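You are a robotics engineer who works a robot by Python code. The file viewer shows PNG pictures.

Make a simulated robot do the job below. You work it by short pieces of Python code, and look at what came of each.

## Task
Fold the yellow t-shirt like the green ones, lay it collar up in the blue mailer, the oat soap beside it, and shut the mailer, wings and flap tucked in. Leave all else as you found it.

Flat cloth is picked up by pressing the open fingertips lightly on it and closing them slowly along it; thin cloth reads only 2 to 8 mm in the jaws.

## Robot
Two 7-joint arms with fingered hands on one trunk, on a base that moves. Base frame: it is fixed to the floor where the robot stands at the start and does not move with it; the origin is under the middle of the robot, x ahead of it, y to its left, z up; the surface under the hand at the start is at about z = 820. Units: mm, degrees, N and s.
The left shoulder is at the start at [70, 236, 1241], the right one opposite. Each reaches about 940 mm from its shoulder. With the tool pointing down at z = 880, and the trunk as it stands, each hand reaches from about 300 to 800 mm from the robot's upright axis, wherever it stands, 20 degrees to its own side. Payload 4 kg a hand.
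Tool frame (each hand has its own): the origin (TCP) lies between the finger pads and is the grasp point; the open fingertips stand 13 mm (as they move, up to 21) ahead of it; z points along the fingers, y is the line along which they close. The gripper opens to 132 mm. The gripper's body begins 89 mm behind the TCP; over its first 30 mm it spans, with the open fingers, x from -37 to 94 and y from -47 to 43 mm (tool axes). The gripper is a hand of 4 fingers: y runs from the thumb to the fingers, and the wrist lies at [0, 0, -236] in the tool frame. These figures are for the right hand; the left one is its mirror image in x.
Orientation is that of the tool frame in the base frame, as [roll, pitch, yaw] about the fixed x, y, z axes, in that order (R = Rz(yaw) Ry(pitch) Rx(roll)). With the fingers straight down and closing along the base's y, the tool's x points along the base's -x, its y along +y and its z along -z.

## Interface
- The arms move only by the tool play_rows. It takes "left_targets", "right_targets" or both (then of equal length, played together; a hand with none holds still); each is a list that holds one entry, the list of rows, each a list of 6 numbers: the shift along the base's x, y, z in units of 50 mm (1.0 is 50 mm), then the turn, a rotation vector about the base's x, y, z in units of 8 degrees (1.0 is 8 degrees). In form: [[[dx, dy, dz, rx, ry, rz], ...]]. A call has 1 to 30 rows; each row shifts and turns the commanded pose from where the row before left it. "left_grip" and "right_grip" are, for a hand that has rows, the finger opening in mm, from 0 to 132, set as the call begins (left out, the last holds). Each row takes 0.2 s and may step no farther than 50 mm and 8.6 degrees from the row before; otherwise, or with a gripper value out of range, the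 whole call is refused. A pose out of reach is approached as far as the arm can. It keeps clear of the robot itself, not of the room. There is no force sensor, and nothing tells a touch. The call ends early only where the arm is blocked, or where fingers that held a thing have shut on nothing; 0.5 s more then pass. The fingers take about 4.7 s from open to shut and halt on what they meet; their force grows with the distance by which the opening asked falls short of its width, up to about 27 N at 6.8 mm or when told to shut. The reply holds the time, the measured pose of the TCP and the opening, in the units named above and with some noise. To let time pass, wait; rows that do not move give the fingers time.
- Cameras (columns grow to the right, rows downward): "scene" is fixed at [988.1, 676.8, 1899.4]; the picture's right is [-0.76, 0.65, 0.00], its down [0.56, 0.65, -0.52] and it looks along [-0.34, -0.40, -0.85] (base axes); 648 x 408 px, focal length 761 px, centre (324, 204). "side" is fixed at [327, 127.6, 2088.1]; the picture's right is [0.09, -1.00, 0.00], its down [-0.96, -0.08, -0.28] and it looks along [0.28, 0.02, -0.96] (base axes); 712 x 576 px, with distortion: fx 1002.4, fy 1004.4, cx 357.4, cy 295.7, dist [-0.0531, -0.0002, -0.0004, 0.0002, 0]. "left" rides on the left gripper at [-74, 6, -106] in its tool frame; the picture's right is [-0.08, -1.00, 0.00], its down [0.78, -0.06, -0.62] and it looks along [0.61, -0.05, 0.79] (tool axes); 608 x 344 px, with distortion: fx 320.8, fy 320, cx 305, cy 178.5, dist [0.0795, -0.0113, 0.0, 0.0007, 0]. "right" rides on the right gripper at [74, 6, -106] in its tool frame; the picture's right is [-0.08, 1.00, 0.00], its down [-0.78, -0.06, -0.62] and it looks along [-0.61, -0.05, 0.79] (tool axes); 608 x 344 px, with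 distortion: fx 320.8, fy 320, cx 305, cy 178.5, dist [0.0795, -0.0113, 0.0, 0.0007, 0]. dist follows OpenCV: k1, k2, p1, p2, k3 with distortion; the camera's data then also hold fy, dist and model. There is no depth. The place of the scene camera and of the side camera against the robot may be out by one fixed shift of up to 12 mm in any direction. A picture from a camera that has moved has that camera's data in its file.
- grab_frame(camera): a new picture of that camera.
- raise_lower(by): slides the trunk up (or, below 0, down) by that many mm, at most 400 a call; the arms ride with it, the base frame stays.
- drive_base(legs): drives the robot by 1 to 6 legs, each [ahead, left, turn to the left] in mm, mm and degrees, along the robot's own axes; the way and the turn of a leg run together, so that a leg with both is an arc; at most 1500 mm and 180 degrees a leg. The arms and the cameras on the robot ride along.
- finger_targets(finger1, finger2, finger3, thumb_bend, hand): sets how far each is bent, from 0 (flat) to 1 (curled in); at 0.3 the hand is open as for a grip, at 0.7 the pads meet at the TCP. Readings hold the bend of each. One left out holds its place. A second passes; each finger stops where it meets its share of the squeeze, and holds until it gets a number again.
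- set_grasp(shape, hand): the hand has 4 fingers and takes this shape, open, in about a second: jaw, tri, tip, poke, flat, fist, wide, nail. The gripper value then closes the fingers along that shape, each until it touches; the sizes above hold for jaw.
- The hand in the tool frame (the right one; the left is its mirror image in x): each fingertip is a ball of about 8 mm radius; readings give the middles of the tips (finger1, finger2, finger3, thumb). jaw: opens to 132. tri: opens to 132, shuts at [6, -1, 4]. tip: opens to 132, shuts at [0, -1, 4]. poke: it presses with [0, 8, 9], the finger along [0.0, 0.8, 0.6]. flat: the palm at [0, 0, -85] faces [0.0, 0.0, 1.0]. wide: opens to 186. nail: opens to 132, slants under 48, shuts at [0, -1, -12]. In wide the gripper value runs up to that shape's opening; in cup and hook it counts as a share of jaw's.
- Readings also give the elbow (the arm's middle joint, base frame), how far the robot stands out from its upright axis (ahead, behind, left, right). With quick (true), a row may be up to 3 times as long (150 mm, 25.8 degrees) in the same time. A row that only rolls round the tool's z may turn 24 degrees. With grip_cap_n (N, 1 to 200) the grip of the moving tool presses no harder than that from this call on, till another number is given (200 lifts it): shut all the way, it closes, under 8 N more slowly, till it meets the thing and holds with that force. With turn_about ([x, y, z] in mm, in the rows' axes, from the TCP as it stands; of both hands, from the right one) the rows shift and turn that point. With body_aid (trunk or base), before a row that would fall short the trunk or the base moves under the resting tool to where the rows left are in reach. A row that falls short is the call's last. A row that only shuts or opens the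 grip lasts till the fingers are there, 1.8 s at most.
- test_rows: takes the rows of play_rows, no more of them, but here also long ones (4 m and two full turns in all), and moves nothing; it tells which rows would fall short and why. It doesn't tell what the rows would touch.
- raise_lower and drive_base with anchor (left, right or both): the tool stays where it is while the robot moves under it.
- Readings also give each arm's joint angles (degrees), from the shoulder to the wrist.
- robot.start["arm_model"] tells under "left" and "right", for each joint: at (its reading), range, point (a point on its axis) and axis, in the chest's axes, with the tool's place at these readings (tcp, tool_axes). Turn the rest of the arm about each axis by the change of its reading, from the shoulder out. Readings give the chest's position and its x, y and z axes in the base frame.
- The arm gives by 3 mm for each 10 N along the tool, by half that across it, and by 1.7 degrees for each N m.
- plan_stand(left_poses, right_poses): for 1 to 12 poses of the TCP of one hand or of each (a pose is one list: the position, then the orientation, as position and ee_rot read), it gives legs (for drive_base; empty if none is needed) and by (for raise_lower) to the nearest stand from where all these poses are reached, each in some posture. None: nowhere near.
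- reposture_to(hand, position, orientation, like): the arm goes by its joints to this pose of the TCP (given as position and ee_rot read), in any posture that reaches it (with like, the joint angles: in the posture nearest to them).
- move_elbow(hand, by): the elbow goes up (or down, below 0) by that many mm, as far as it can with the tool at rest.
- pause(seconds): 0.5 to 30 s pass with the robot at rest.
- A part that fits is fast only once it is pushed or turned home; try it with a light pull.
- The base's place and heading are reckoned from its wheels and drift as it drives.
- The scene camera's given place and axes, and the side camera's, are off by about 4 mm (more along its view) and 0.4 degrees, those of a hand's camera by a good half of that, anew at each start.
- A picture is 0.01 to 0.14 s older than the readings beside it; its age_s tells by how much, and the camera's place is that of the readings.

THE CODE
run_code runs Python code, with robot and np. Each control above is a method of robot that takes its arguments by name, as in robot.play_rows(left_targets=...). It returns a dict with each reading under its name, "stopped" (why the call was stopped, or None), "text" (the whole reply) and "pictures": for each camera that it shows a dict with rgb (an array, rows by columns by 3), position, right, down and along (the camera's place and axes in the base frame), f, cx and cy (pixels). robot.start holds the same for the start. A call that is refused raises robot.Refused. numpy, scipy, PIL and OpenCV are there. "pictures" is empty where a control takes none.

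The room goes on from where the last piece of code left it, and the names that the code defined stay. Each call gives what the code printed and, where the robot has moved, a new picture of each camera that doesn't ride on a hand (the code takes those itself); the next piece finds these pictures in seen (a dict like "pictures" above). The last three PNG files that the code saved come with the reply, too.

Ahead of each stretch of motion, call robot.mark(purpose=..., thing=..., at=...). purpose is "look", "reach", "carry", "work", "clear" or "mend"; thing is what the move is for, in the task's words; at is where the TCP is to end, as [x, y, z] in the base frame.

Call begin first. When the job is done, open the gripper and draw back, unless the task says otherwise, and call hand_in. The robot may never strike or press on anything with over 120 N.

Request:
begin()

```text
The code runs in /workdir/runs/start0.
t: 0.0
left_position: [378.6, 360.9, 949.8]
left_ee_rot: [179.7, 0.2, -179.6]
left_opening: 131.7
left_shape: jaw
left_bend: [0.3, 0.3, 0.3, 0.3]
left_fingertips: [[-23.1, 73.7, 5.2], [-0.3, 75.1, 5.1], [23.5, 74.5, 5.7], [-0.5, -76.7, 3.7]]
left_joint angles: [-27.0, 122.5, 15.2, 132.9, -59.3, 10.3, -121.7]
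left_elbow: [184.9, 524.1, 1400.1]
right_position: [509.3, -50.9, 1011.4]
right_ee_rot: [179.8, -0.2, -179.6]
right_opening: 131.9
right_shape: jaw
right_bend: [0.3, 0.3, 0.3, 0.3]
right_fingertips: [[23.2, 73.6, 4.7], [0.4, 74.6, 4.8], [-22.4, 73.7, 5.4], [0.2, -75.2, 4.0]]
right_joint angles: [118.3, 16.2, -112.8, 100.6, -70.6, 24.0, 82.8]
right_elbow: [376.9, -304.9, 1392.0]
trunk travel left (down, up): [-721.0, 219.0]
robot x, y, heading: [1.2, -3.6, -0.1]
stands out: [560.0, 290.0, 610.0, 370.0]
chest position: [3.9, 1.6, 1241.1]
chest axes: [[1.0, 0.0, -0.0032], [0.0, 1.0, -0.0013], [0.0032, 0.0013, 1.0]]
at 0 s; pictures: scene, side
```

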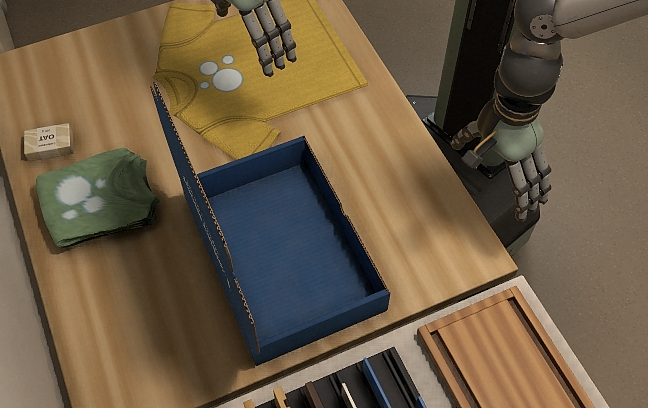

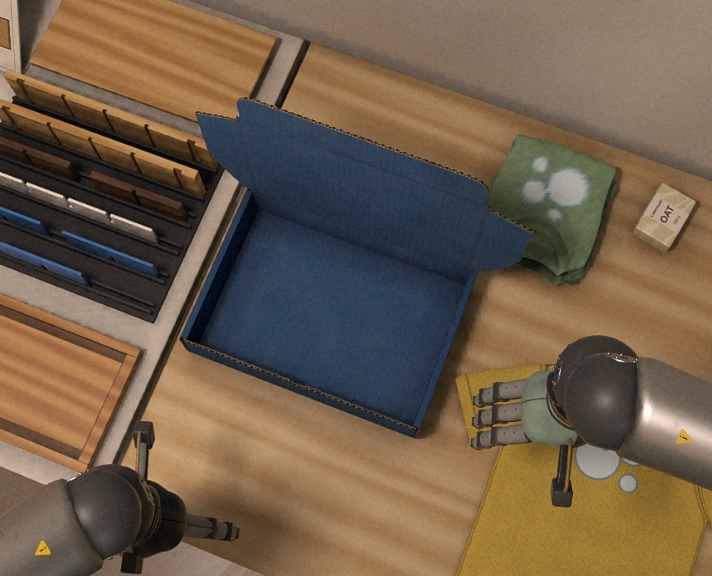

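```python
import numpy as np, cv2, json
from PIL import Image
print(robot.start.keys())
for k,v in robot.start.items():
    if k not in('pictures','text'): print(k, v)
P={}
for c in ['scene','side','left','right']:
    r=robot.grab_frame(camera=c)
    p=r['pictures'][c]; P[c]=p
    print(c,{k:v for k,v in p.items() if k!='rgb'})
def save(p,name,s=2,box=None):
    im=p['rgb'] if isinstance(p,dict) else p
    if box is not None: im=im[box[1]:box[3],box[0]:box[2]]
    im=cv2.resize(np.ascontiguousarray(im),None,fx=s,fy=s,interpolation=cv2.INTER_CUBIC)
    Image.fromarray(im).save(name)
save(P['scene'],'scene.png',2.5); save(P['side'],'side.png',2)
save(np.vstack([P['left']['rgb'],P['right']['rgb']]),'hands.png',2)
```

```text
dict_keys(['stopped', 'text', 't', 'left_position', 'left_ee_rot', 'left_opening', 'left_shape', 'left_bend', 'left_fingertips', 'left_joint angles', 'left_elbow', 'right_position', 'right_ee_rot', 'right_opening', 'right_shape', 'right_bend', 'right_fingertips', 'right_joint angles', 'right_elbow', 'trunk travel left (down, up)', 'robot x, y, heading', 'stands out', 'chest position', 'chest axes', 'pictures', 'arm_model'])
stopped None
t 0.0
left_position [378.6, 360.9, 949.8]
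left_ee_rot [179.7, 0.2, -179.6]
left_opening 131.7
left_shape jaw
left_bend [0.3, 0.3, 0.3, 0.3]
left_fingertips [[-23.1, 73.7, 5.2], [-0.3, 75.1, 5.1], [23.5, 74.5, 5.7], [-0.5, -76.7, 3.7]]
left_joint angles [-27.0, 122.5, 15.2, 132.9, -59.3, 10.3, -121.7]
left_elbow [184.9, 524.1, 1400.1]
right_position [509.3, -50.9, 1011.4]
right_ee_rot [179.8, -0.2, -179.6]
right_opening 131.9
right_shape jaw
right_bend [0.3, 0.3, 0.3, 0.3]
right_fingertips [[23.2, 73.6, 4.7], [0.4, 74.6, 4.8], [-22.4, 73.7, 5.4], [0.2, -75.2, 4.0]]
right_joint angles [118.3, 16.2, -112.8, 100.6, -70.6, 24.0, 82.8]
right_elbow [376.9, -304.9, 1392.0]
trunk travel left (down, up) [-721.0, 219.0]
robot x, y, heading [1.2, -3.6, -0.1]
stands out [560.0, 290.0, 610.0, 370.0]
chest position [3.9, 1.6, 1241.1]
chest axes [[1.0, 0.0, -0.0032], [0.0, 1.0, -0.0013], [0.0032, 0.0013, 1.0]]
arm_model {'left': {'at': [-26.99, 122.55, 15.23, 132.94, -59.32, 10.28, -121.65], 'range': [[-66.0, 170.0], [-23.0, 147.0], [-147.0, 147.0], [2.0, 144.0], [-84.0, 84.0], [-115.0, 115.0], [-172.0, 172.0]], 'point': [[66.0, 160.7, 0.7], [66.0, 234.0, 0.8], [91.3, 321.7, 50.9], [180.5, 522.1, 160.5], [357.4, 348.7, 25.9], [370.0, 356.7, -51.1], [370.6, 357.2, -106.1]], 'axis': [[0.0, -1.0, -0.0013], [0.8926, 0.0006, -0.4509], [-0.2426, -0.8423, -0.4813], [-0.1322, 0.5202, -0.8438], [-0.8323, -0.5205, -0.1904], [-0.5304, 0.8477, 0.0011], [-0.0098, -0.0074, 0.9999]], 'slides': [False, False, False, False, False, False, False], 'tcp': [372.3, 358.5, -287.5], 'tool_axes': [[-0.9999, -0.0066, -0.0099], [-0.0067, 1.0, 0.0073], [0.0098, 0.0074, -0.9999]]}, 'right': {'at': [118.26, 16.2, -112.76, 100.61, -70.63, 24.03, 82.75], 'range': [[-66.0, 170.0], [-23.0, 147.0], [-147.0, 147.0], [2.0, 144.0], [-84.0, 84.0], [-115.0, 115.0], [-172.0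, 172.0]], 'point': [[66.0, -163.8, 0.3], [66.0, -237.1, 0.2], [154.0, -266.2, 47.8], [372.2, -306.4, 152.1], [470.1, -51.5, 81.8], [502.1, -54.9, 10.2], [502.2, -54.6, -44.8]], 'axis': [[0.0, -1.0, -0.0013], [0.4762, 0.0011, -0.8793], [0.8444, -0.2795, 0.457], [-0.3443, 0.3704, 0.8627], [0.9055, -0.1117, 0.4093], [0.1198, 0.9928, 0.006], [0.003, 0.0057, -1.0]], 'slides': [False, False, False, False, False, False, False], 'tcp': [502.8, -53.6, -226.2], 'tool_axes': [[-1.0, -0.0064, -0.0031], [-0.0064, 1.0, 0.0057], [0.003, 0.0057, -1.0]]}}
scene {'position': array([ 988.1,  676.8, 1899.4]), 'right': array([-0.7574,  0.6529,  0.    ]), 'down': array([ 0.5561,  0.6451, -0.524 ]), 'along': array([-0.3422, -0.3969, -0.8517]), 'f': 761.3, 'cx': 324.0, 'cy': 204.0, 'age_s': 0.032}
side {'position': array([ 327. ,  127.6, 2088.1]), 'right': array([ 0.0858, -0.9963,  0.    ]), 'down': array([-0.9551, -0.0823, -0.2845]), 'along': array([ 0.2834,  0.0244, -0.9587]), 'f': 1002.4, 'cx': 357.4, 'cy': 295.7, 'fy': 1004.4, 'dist': array([-0.0531, -0.0002, -0.0004,  0.0002,  0.    ]), 'model': 'radial', 'age_s': 0.051}
left {'position': array([ 451.7,  367.3, 1057. ]), 'right': array([ 0.0829, -0.9966, -0.0046]), 'down': array([-0.7861, -0.0683,  0.6144]), 'along': array([-0.6126, -0.0474, -0.789 ]), 'f': 320.8, 'cx': 305.0, 'cy': 178.5, 'fy': 320.0, 'dist': array([ 0.0795, -0.0113,  0.    ,  0.0007,  0.    ]), 'model': 'radial', 'age_s': 0.03}
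right {'position': array([ 436.7,  -45.5, 1118.5]), 'right': array([0.072 , 0.9974, 0.0026]), 'down': array([ 0.7877, -0.0584,  0.6132]), 'along': array([ 0.6119, -0.0421, -0.7899]), 'f': 320.8, 'cx': 305.0, 'cy': 178.5, 'fy': 320.0, 'dist': array([ 0.0795, -0.0113,  0.    ,  0.0007,  0.    ]), 'model': 'radial', 'age_s': 0.049}
at 0 s; pictures: scene.png, side.png, hands.png
```

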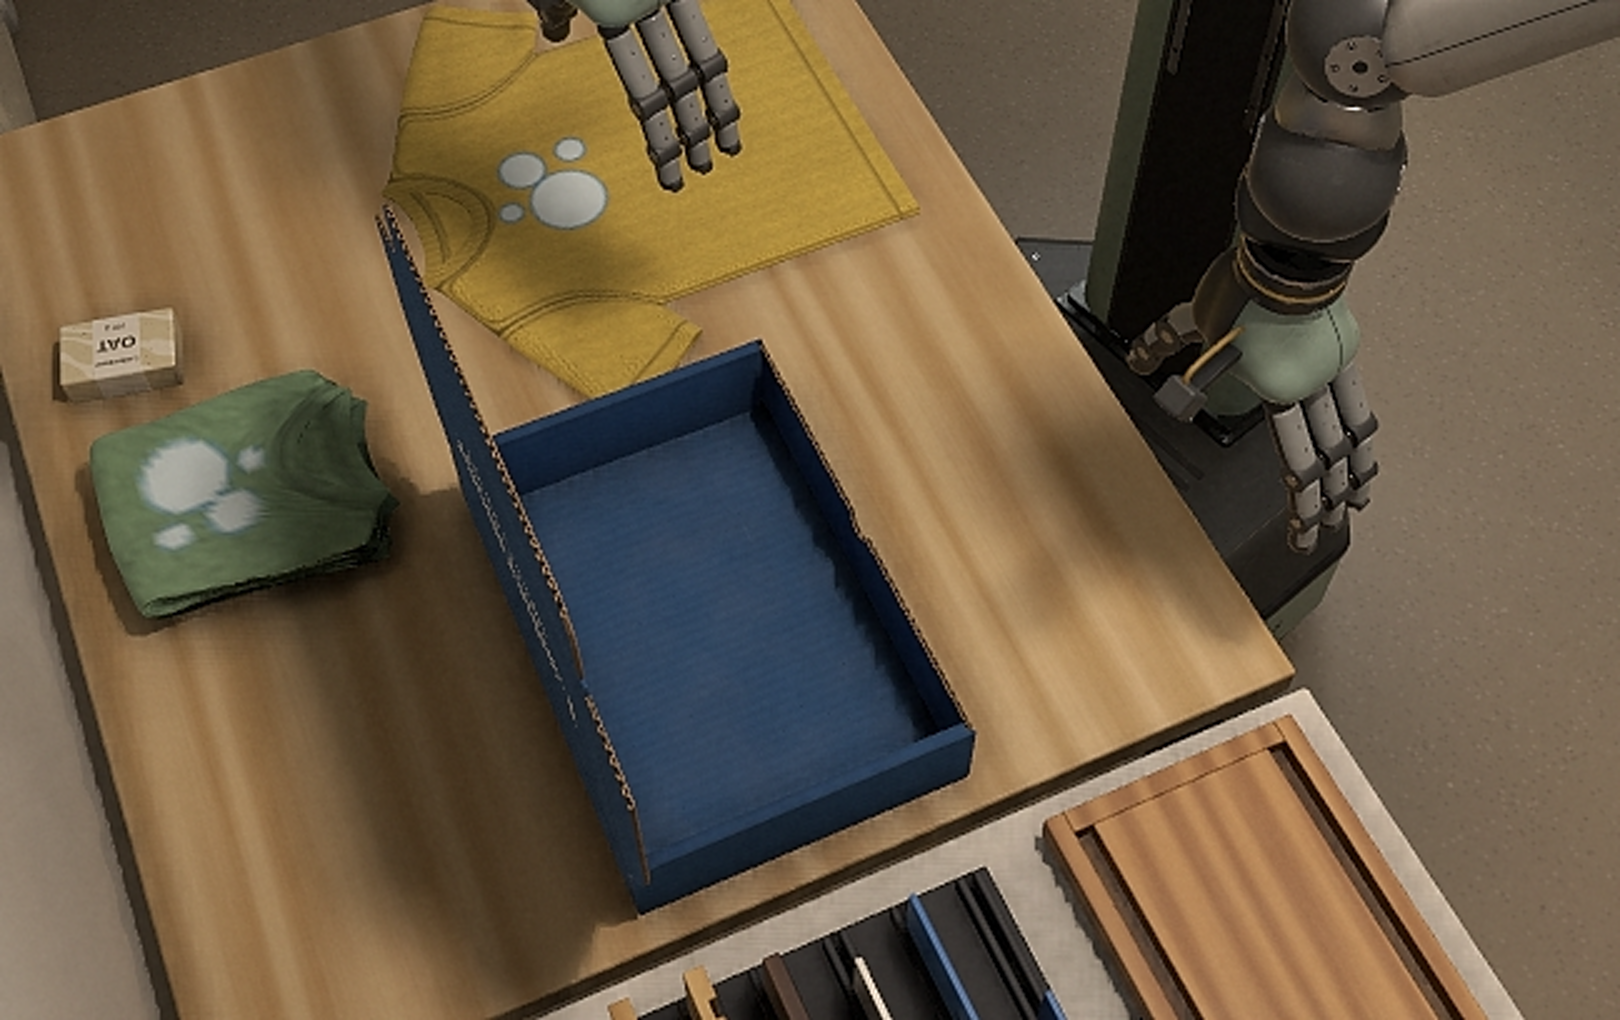

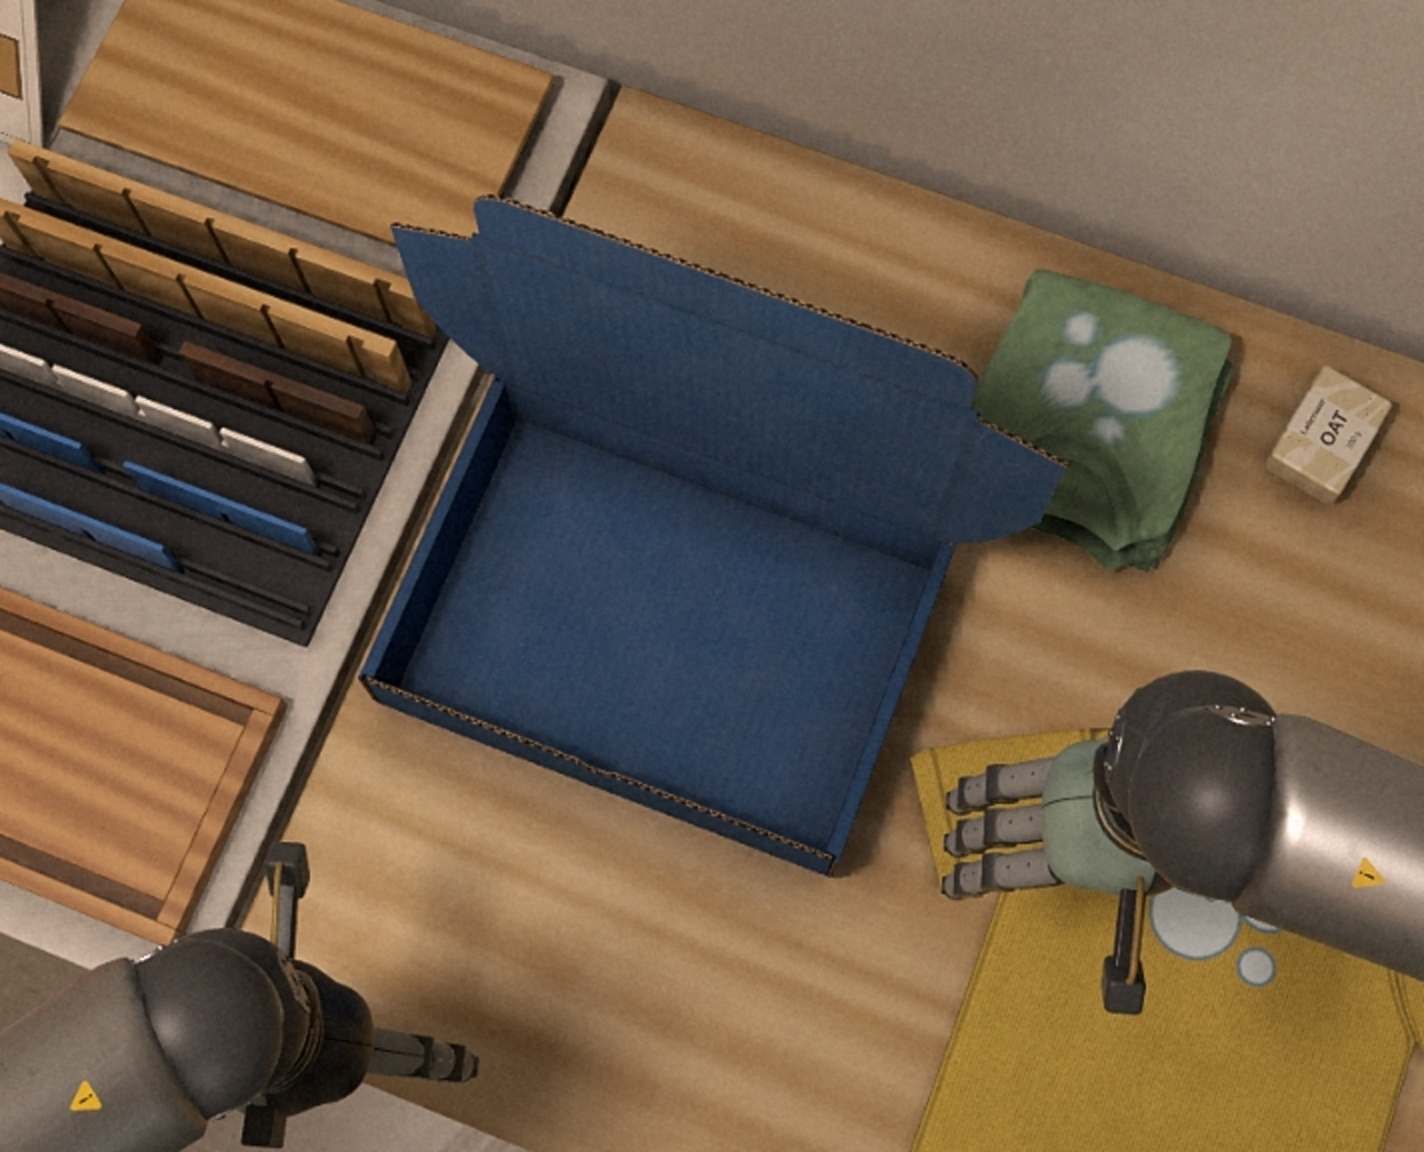

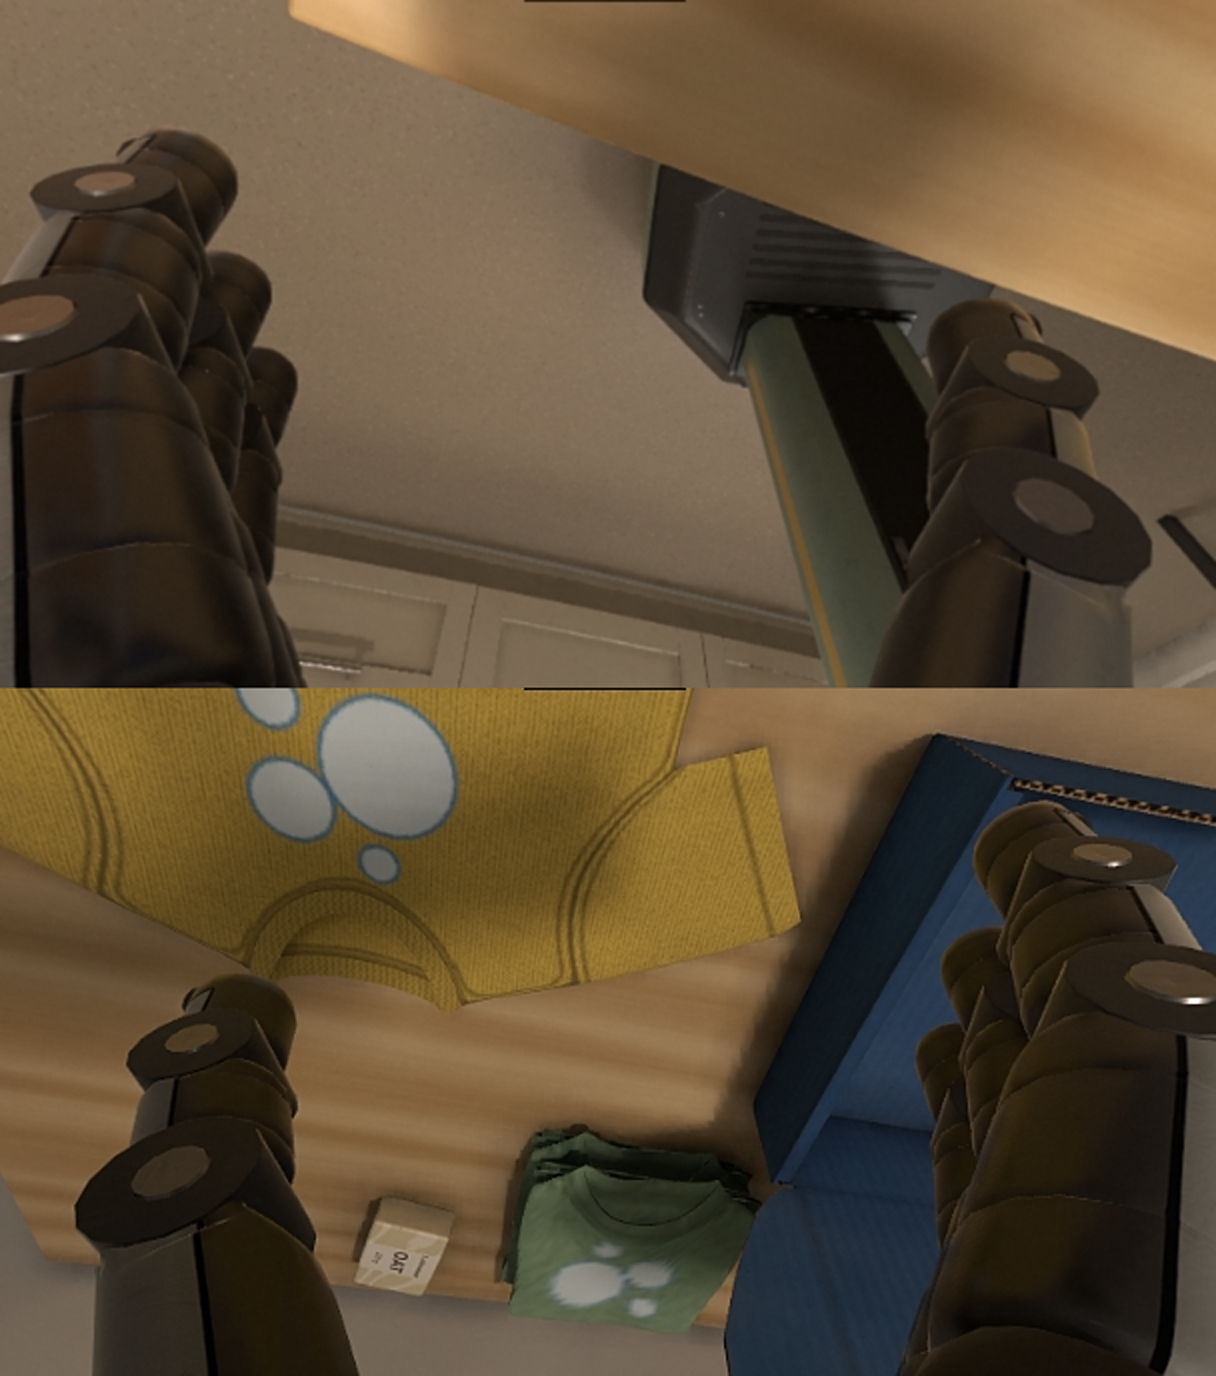

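```python
from scipy.spatial.transform import Rotation as Rot
def proj(p,X):
    X=np.asarray(X,float); d=X-p['position']
    z=d@p['along']; x=(d@p['right'])/z; y=(d@p['down'])/z
    if 'dist' in p:
        k1,k2,p1,p2,k3=p['dist']; r2=x*x+y*y; k=1+k1*r2+k2*r2*r2+k3*r2**3
        x,y=x*k+2*p1*x*y+p2*(r2+2*x*x), y*k+p1*(r2+2*y*y)+2*p2*x*y
        bad=(r2>2.2)
    else: bad=np.zeros_like(z,bool)
    u=p['cx']+p['f']*x; v=p['cy']+p.get('fy',p['f'])*y
    bad=bad|(z<=0)
    u=np.where(bad,-1e4,u); v=np.where(bad,-1e4,v)
    return np.stack([u,v],-1)
def ray(p,uv):
    u,v=uv; x=(u-p['cx'])/p['f']; y=(v-p['cy'])/p.get('fy',p['f'])
    if 'dist' in p:
        x,y=cv2.undistortPoints(np.array([[[x,y]]],float),np.eye(3),np.array(p['dist'],float))[0,0]
    d=p['along']+x*p['right']+y*p['down']; return d/np.linalg.norm(d)
def onz(p,uv,z):
    d=ray(p,uv); return p['position']+d*(z-p['position'][2])/d[2]
def tri(*obs):
    A=np.zeros((3,3));b=np.zeros(3)
    for p,uv in obs:
        d=ray(p,uv); M=np.eye(3)-np.outer(d,d); A+=M; b+=M@p['position']
    X=np.linalg.solve(A,b)
    res=[np.linalg.norm(np.cross(X-p['position'],ray(p,uv))) for p,uv in obs]
    return X.round(1),np.round(res,1)
def ortho(p,z,xr=(150,1150),yr=(-550,650),s=1.0,grid=50):
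    xs=np.arange(xr[1],xr[0],-1/s); ys=np.arange(yr[1],yr[0],-1/s)
    Y,X=np.meshgrid(ys,xs); uv=proj(p,np.stack([X,Y,np.full_like(X,z)],-1)).astype(np.float32)
    im=cv2.remap(p['rgb'],uv[...,0],uv[...,1],cv2.INTER_CUBIC)
    im=np.ascontiguousarray(im)
    if grid:
        ov=im.copy()
        for x in range(int(np.ceil(xr[0]/grid))*grid,xr[1],grid):
            r=int((xr[1]-x)*s); cv2.line(ov,(0,r),(im.shape[1],r),(255,255,255),1)
        for y in range(int(np.ceil(yr[0]/grid))*grid,yr[1],grid):
            c=int((yr[1]-y)*s); cv2.line(ov,(c,0),(c,im.shape[0]),(255,255,255),1)
        im=cv2.addWeighted(ov,.25,im,.75,0)
        for x in range(int(np.ceil(xr[0]/grid))*grid,xr[1],grid):
            cv2.putText(im,str(x),(0,int((xr[1]-x)*s)),0,.4,(0,255,255),1)
        for y in range(int(np.ceil(yr[0]/grid))*grid,yr[1],grid):
            cv2.putText(im,str(y),(int((yr[1]-y)*s),12),0,.4,(0,255,255),1)
    return im
P0=P
for c in ['scene','side','right']:
    Image.fromarray(ortho(P[c],820,s=1.2)).save(f'o_{c}.png')
```

```text
at 0 s; pictures: o_scene.png, o_side.png, o_right.png
```

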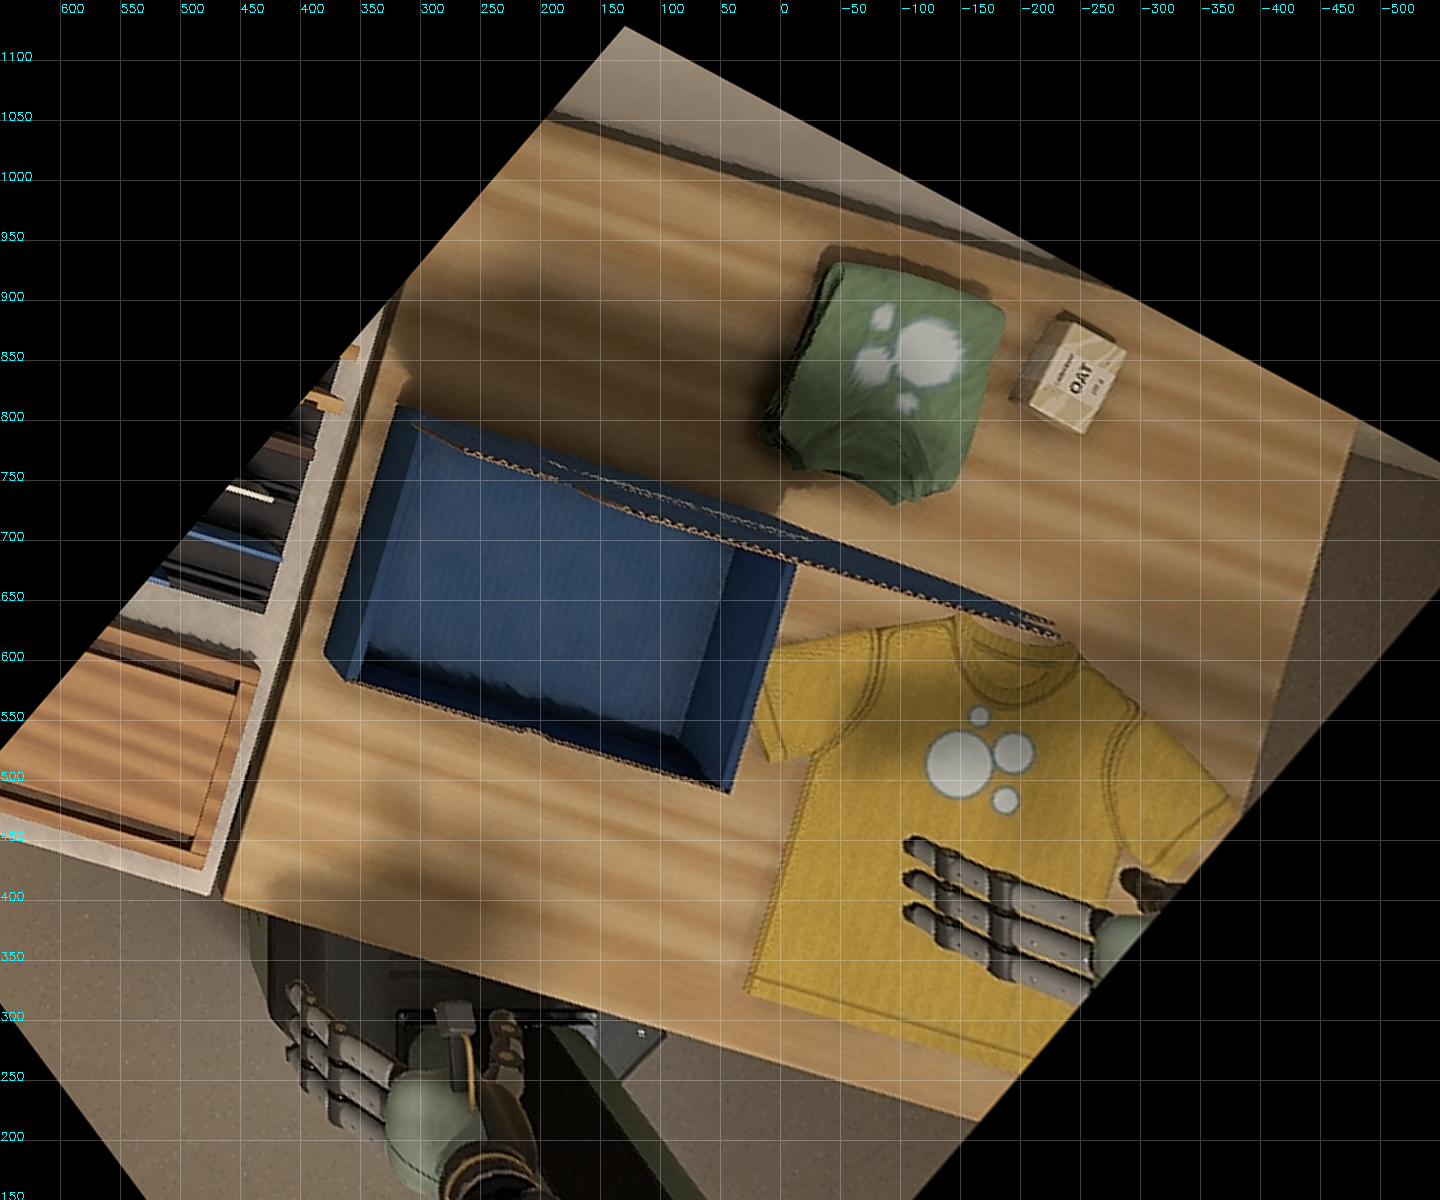

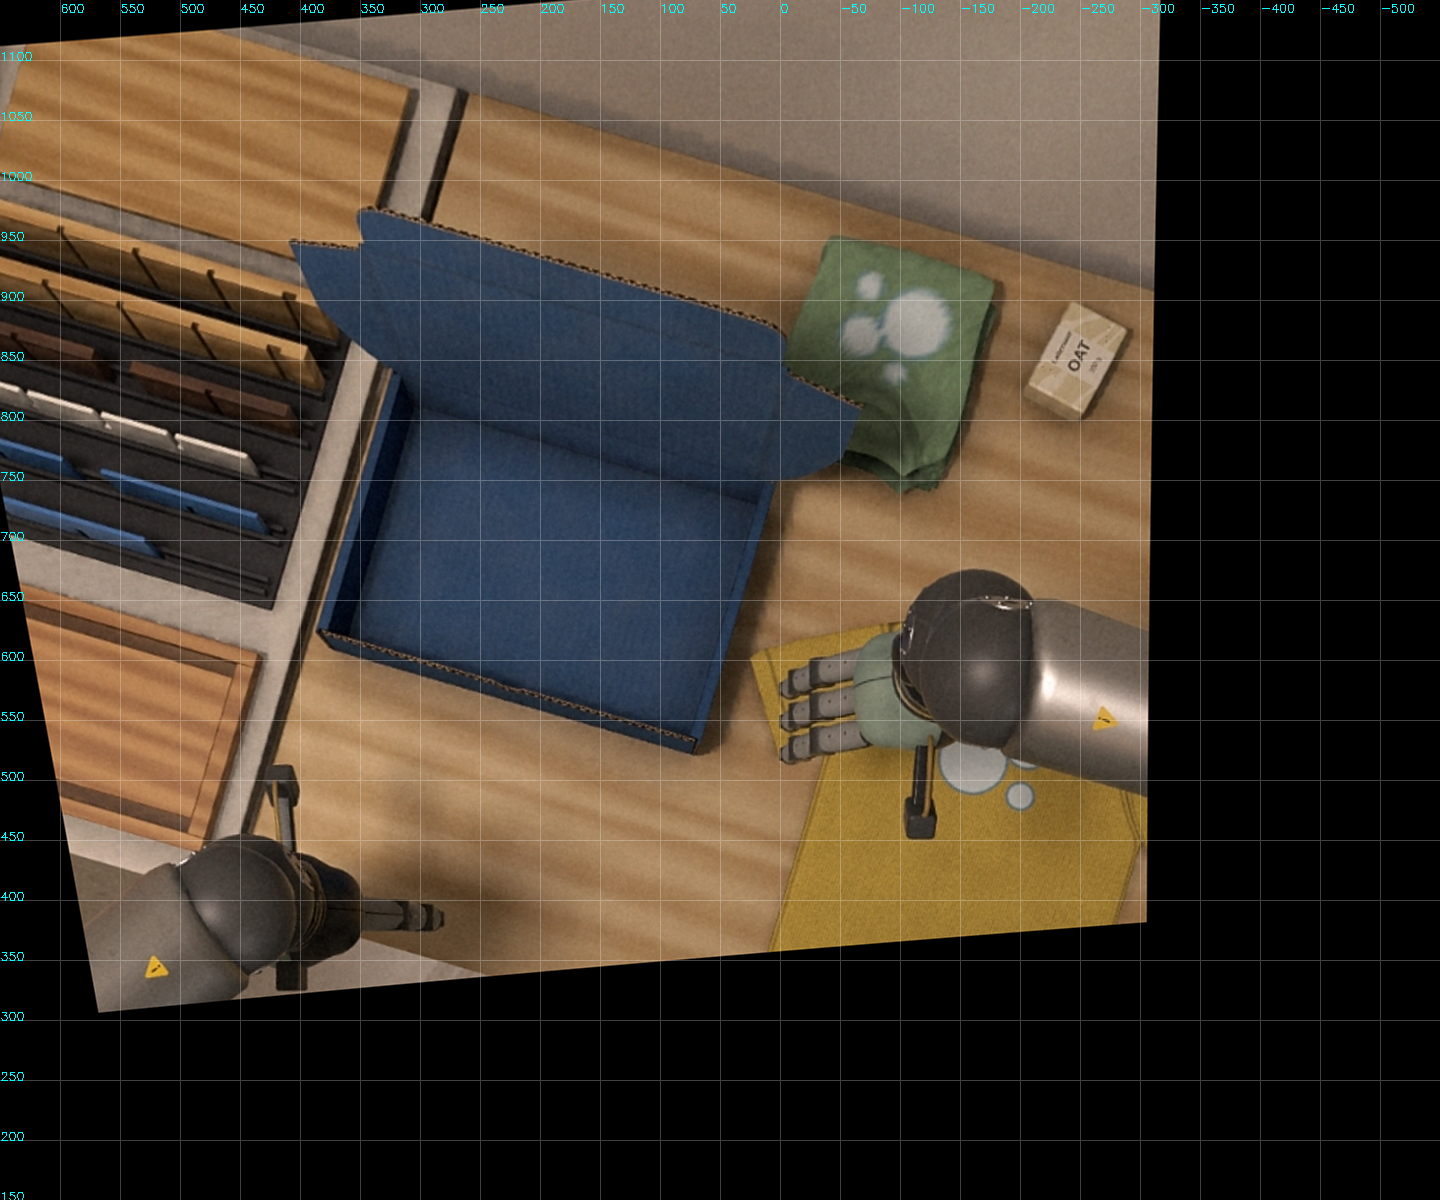

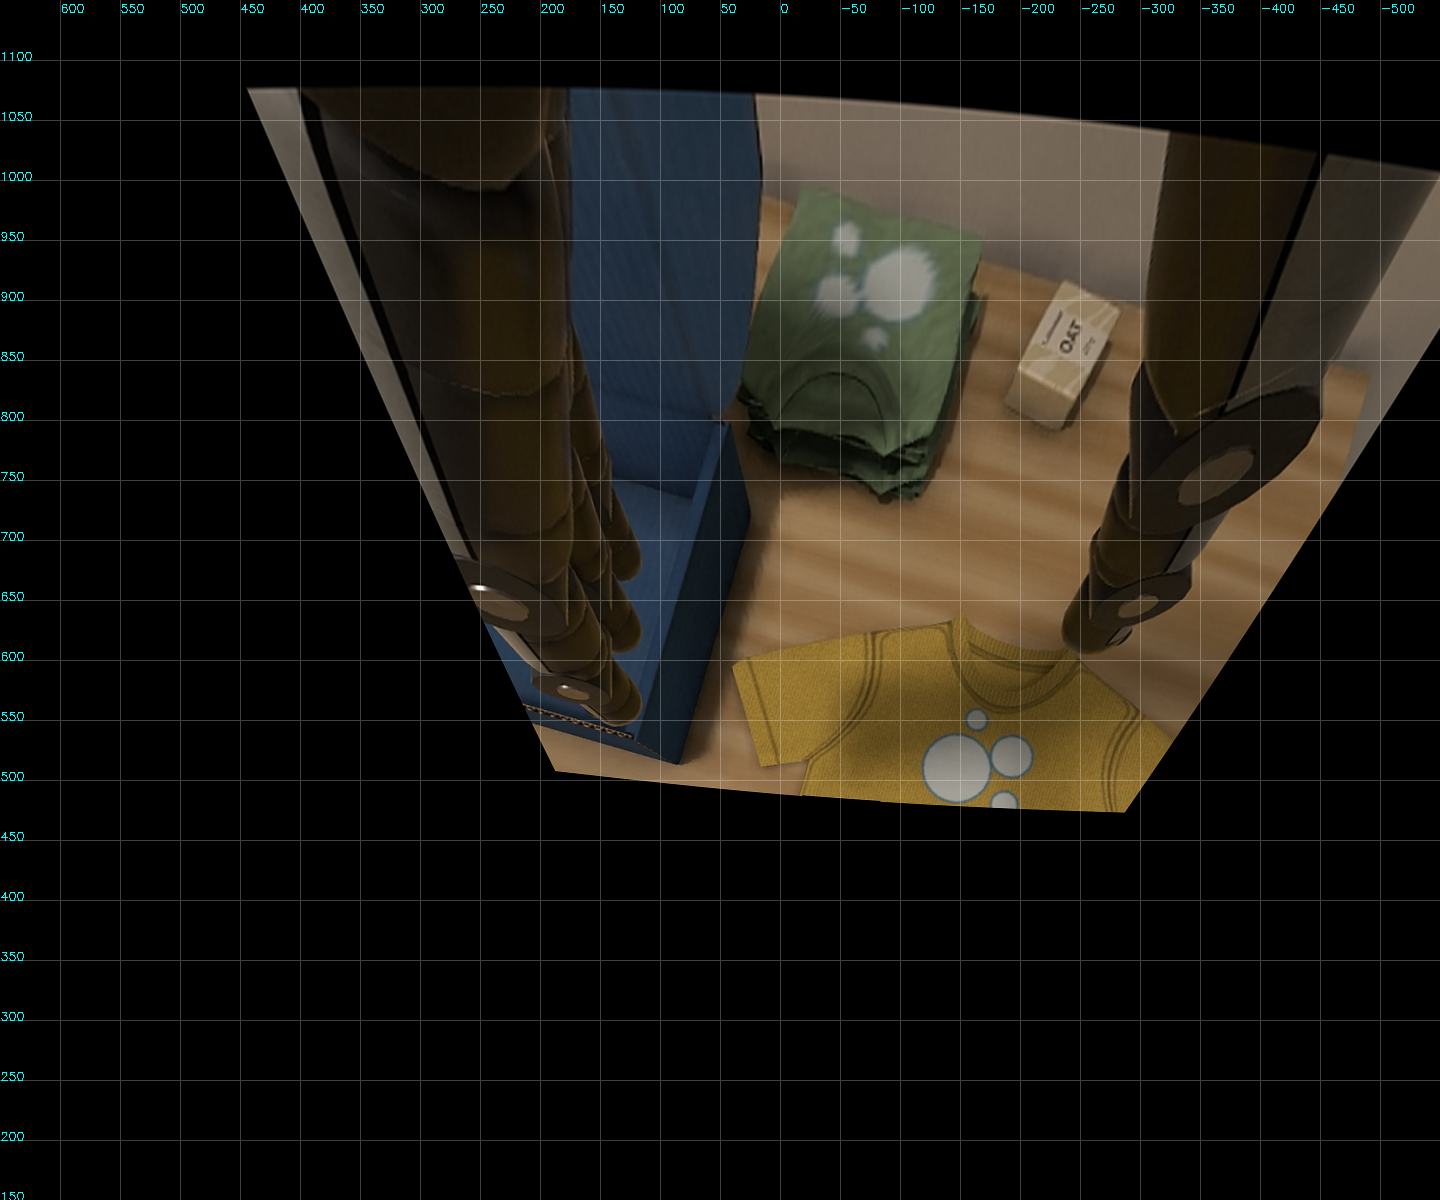

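```python
def avg(cam,n=6):
    ims=[];
    for i in range(n):
        p=robot.grab_frame(camera=cam)['pictures'][cam]; ims.append(p['rgb'].astype(np.float32))
    p=dict(p); p['rgb']=np.clip(np.mean(ims,0),0,255).astype(np.uint8); return p
def gam(im,g=0.65): return (255*(im/255.)**g).astype(np.uint8)
A0={c:avg(c) for c in ['scene','side','right']}
def crop(p,box,s,g=0.7):
    im=p['rgb'][box[1]:box[3],box[0]:box[2]]
    return gam(cv2.resize(np.ascontiguousarray(im),None,fx=s,fy=s,interpolation=cv2.INTER_CUBIC),g)
Image.fromarray(crop(A0['scene'],(10,110,180,270),7)).save('a.png')
Image.fromarray(crop(A0['side'],(470,120,712,300),6)).save('b.png')
Image.fromarray(crop(A0['right'],(160,200,400,344),6)).save('c.png')
```

```text
at 0 s; pictures: a.png, b.png, c.png
```

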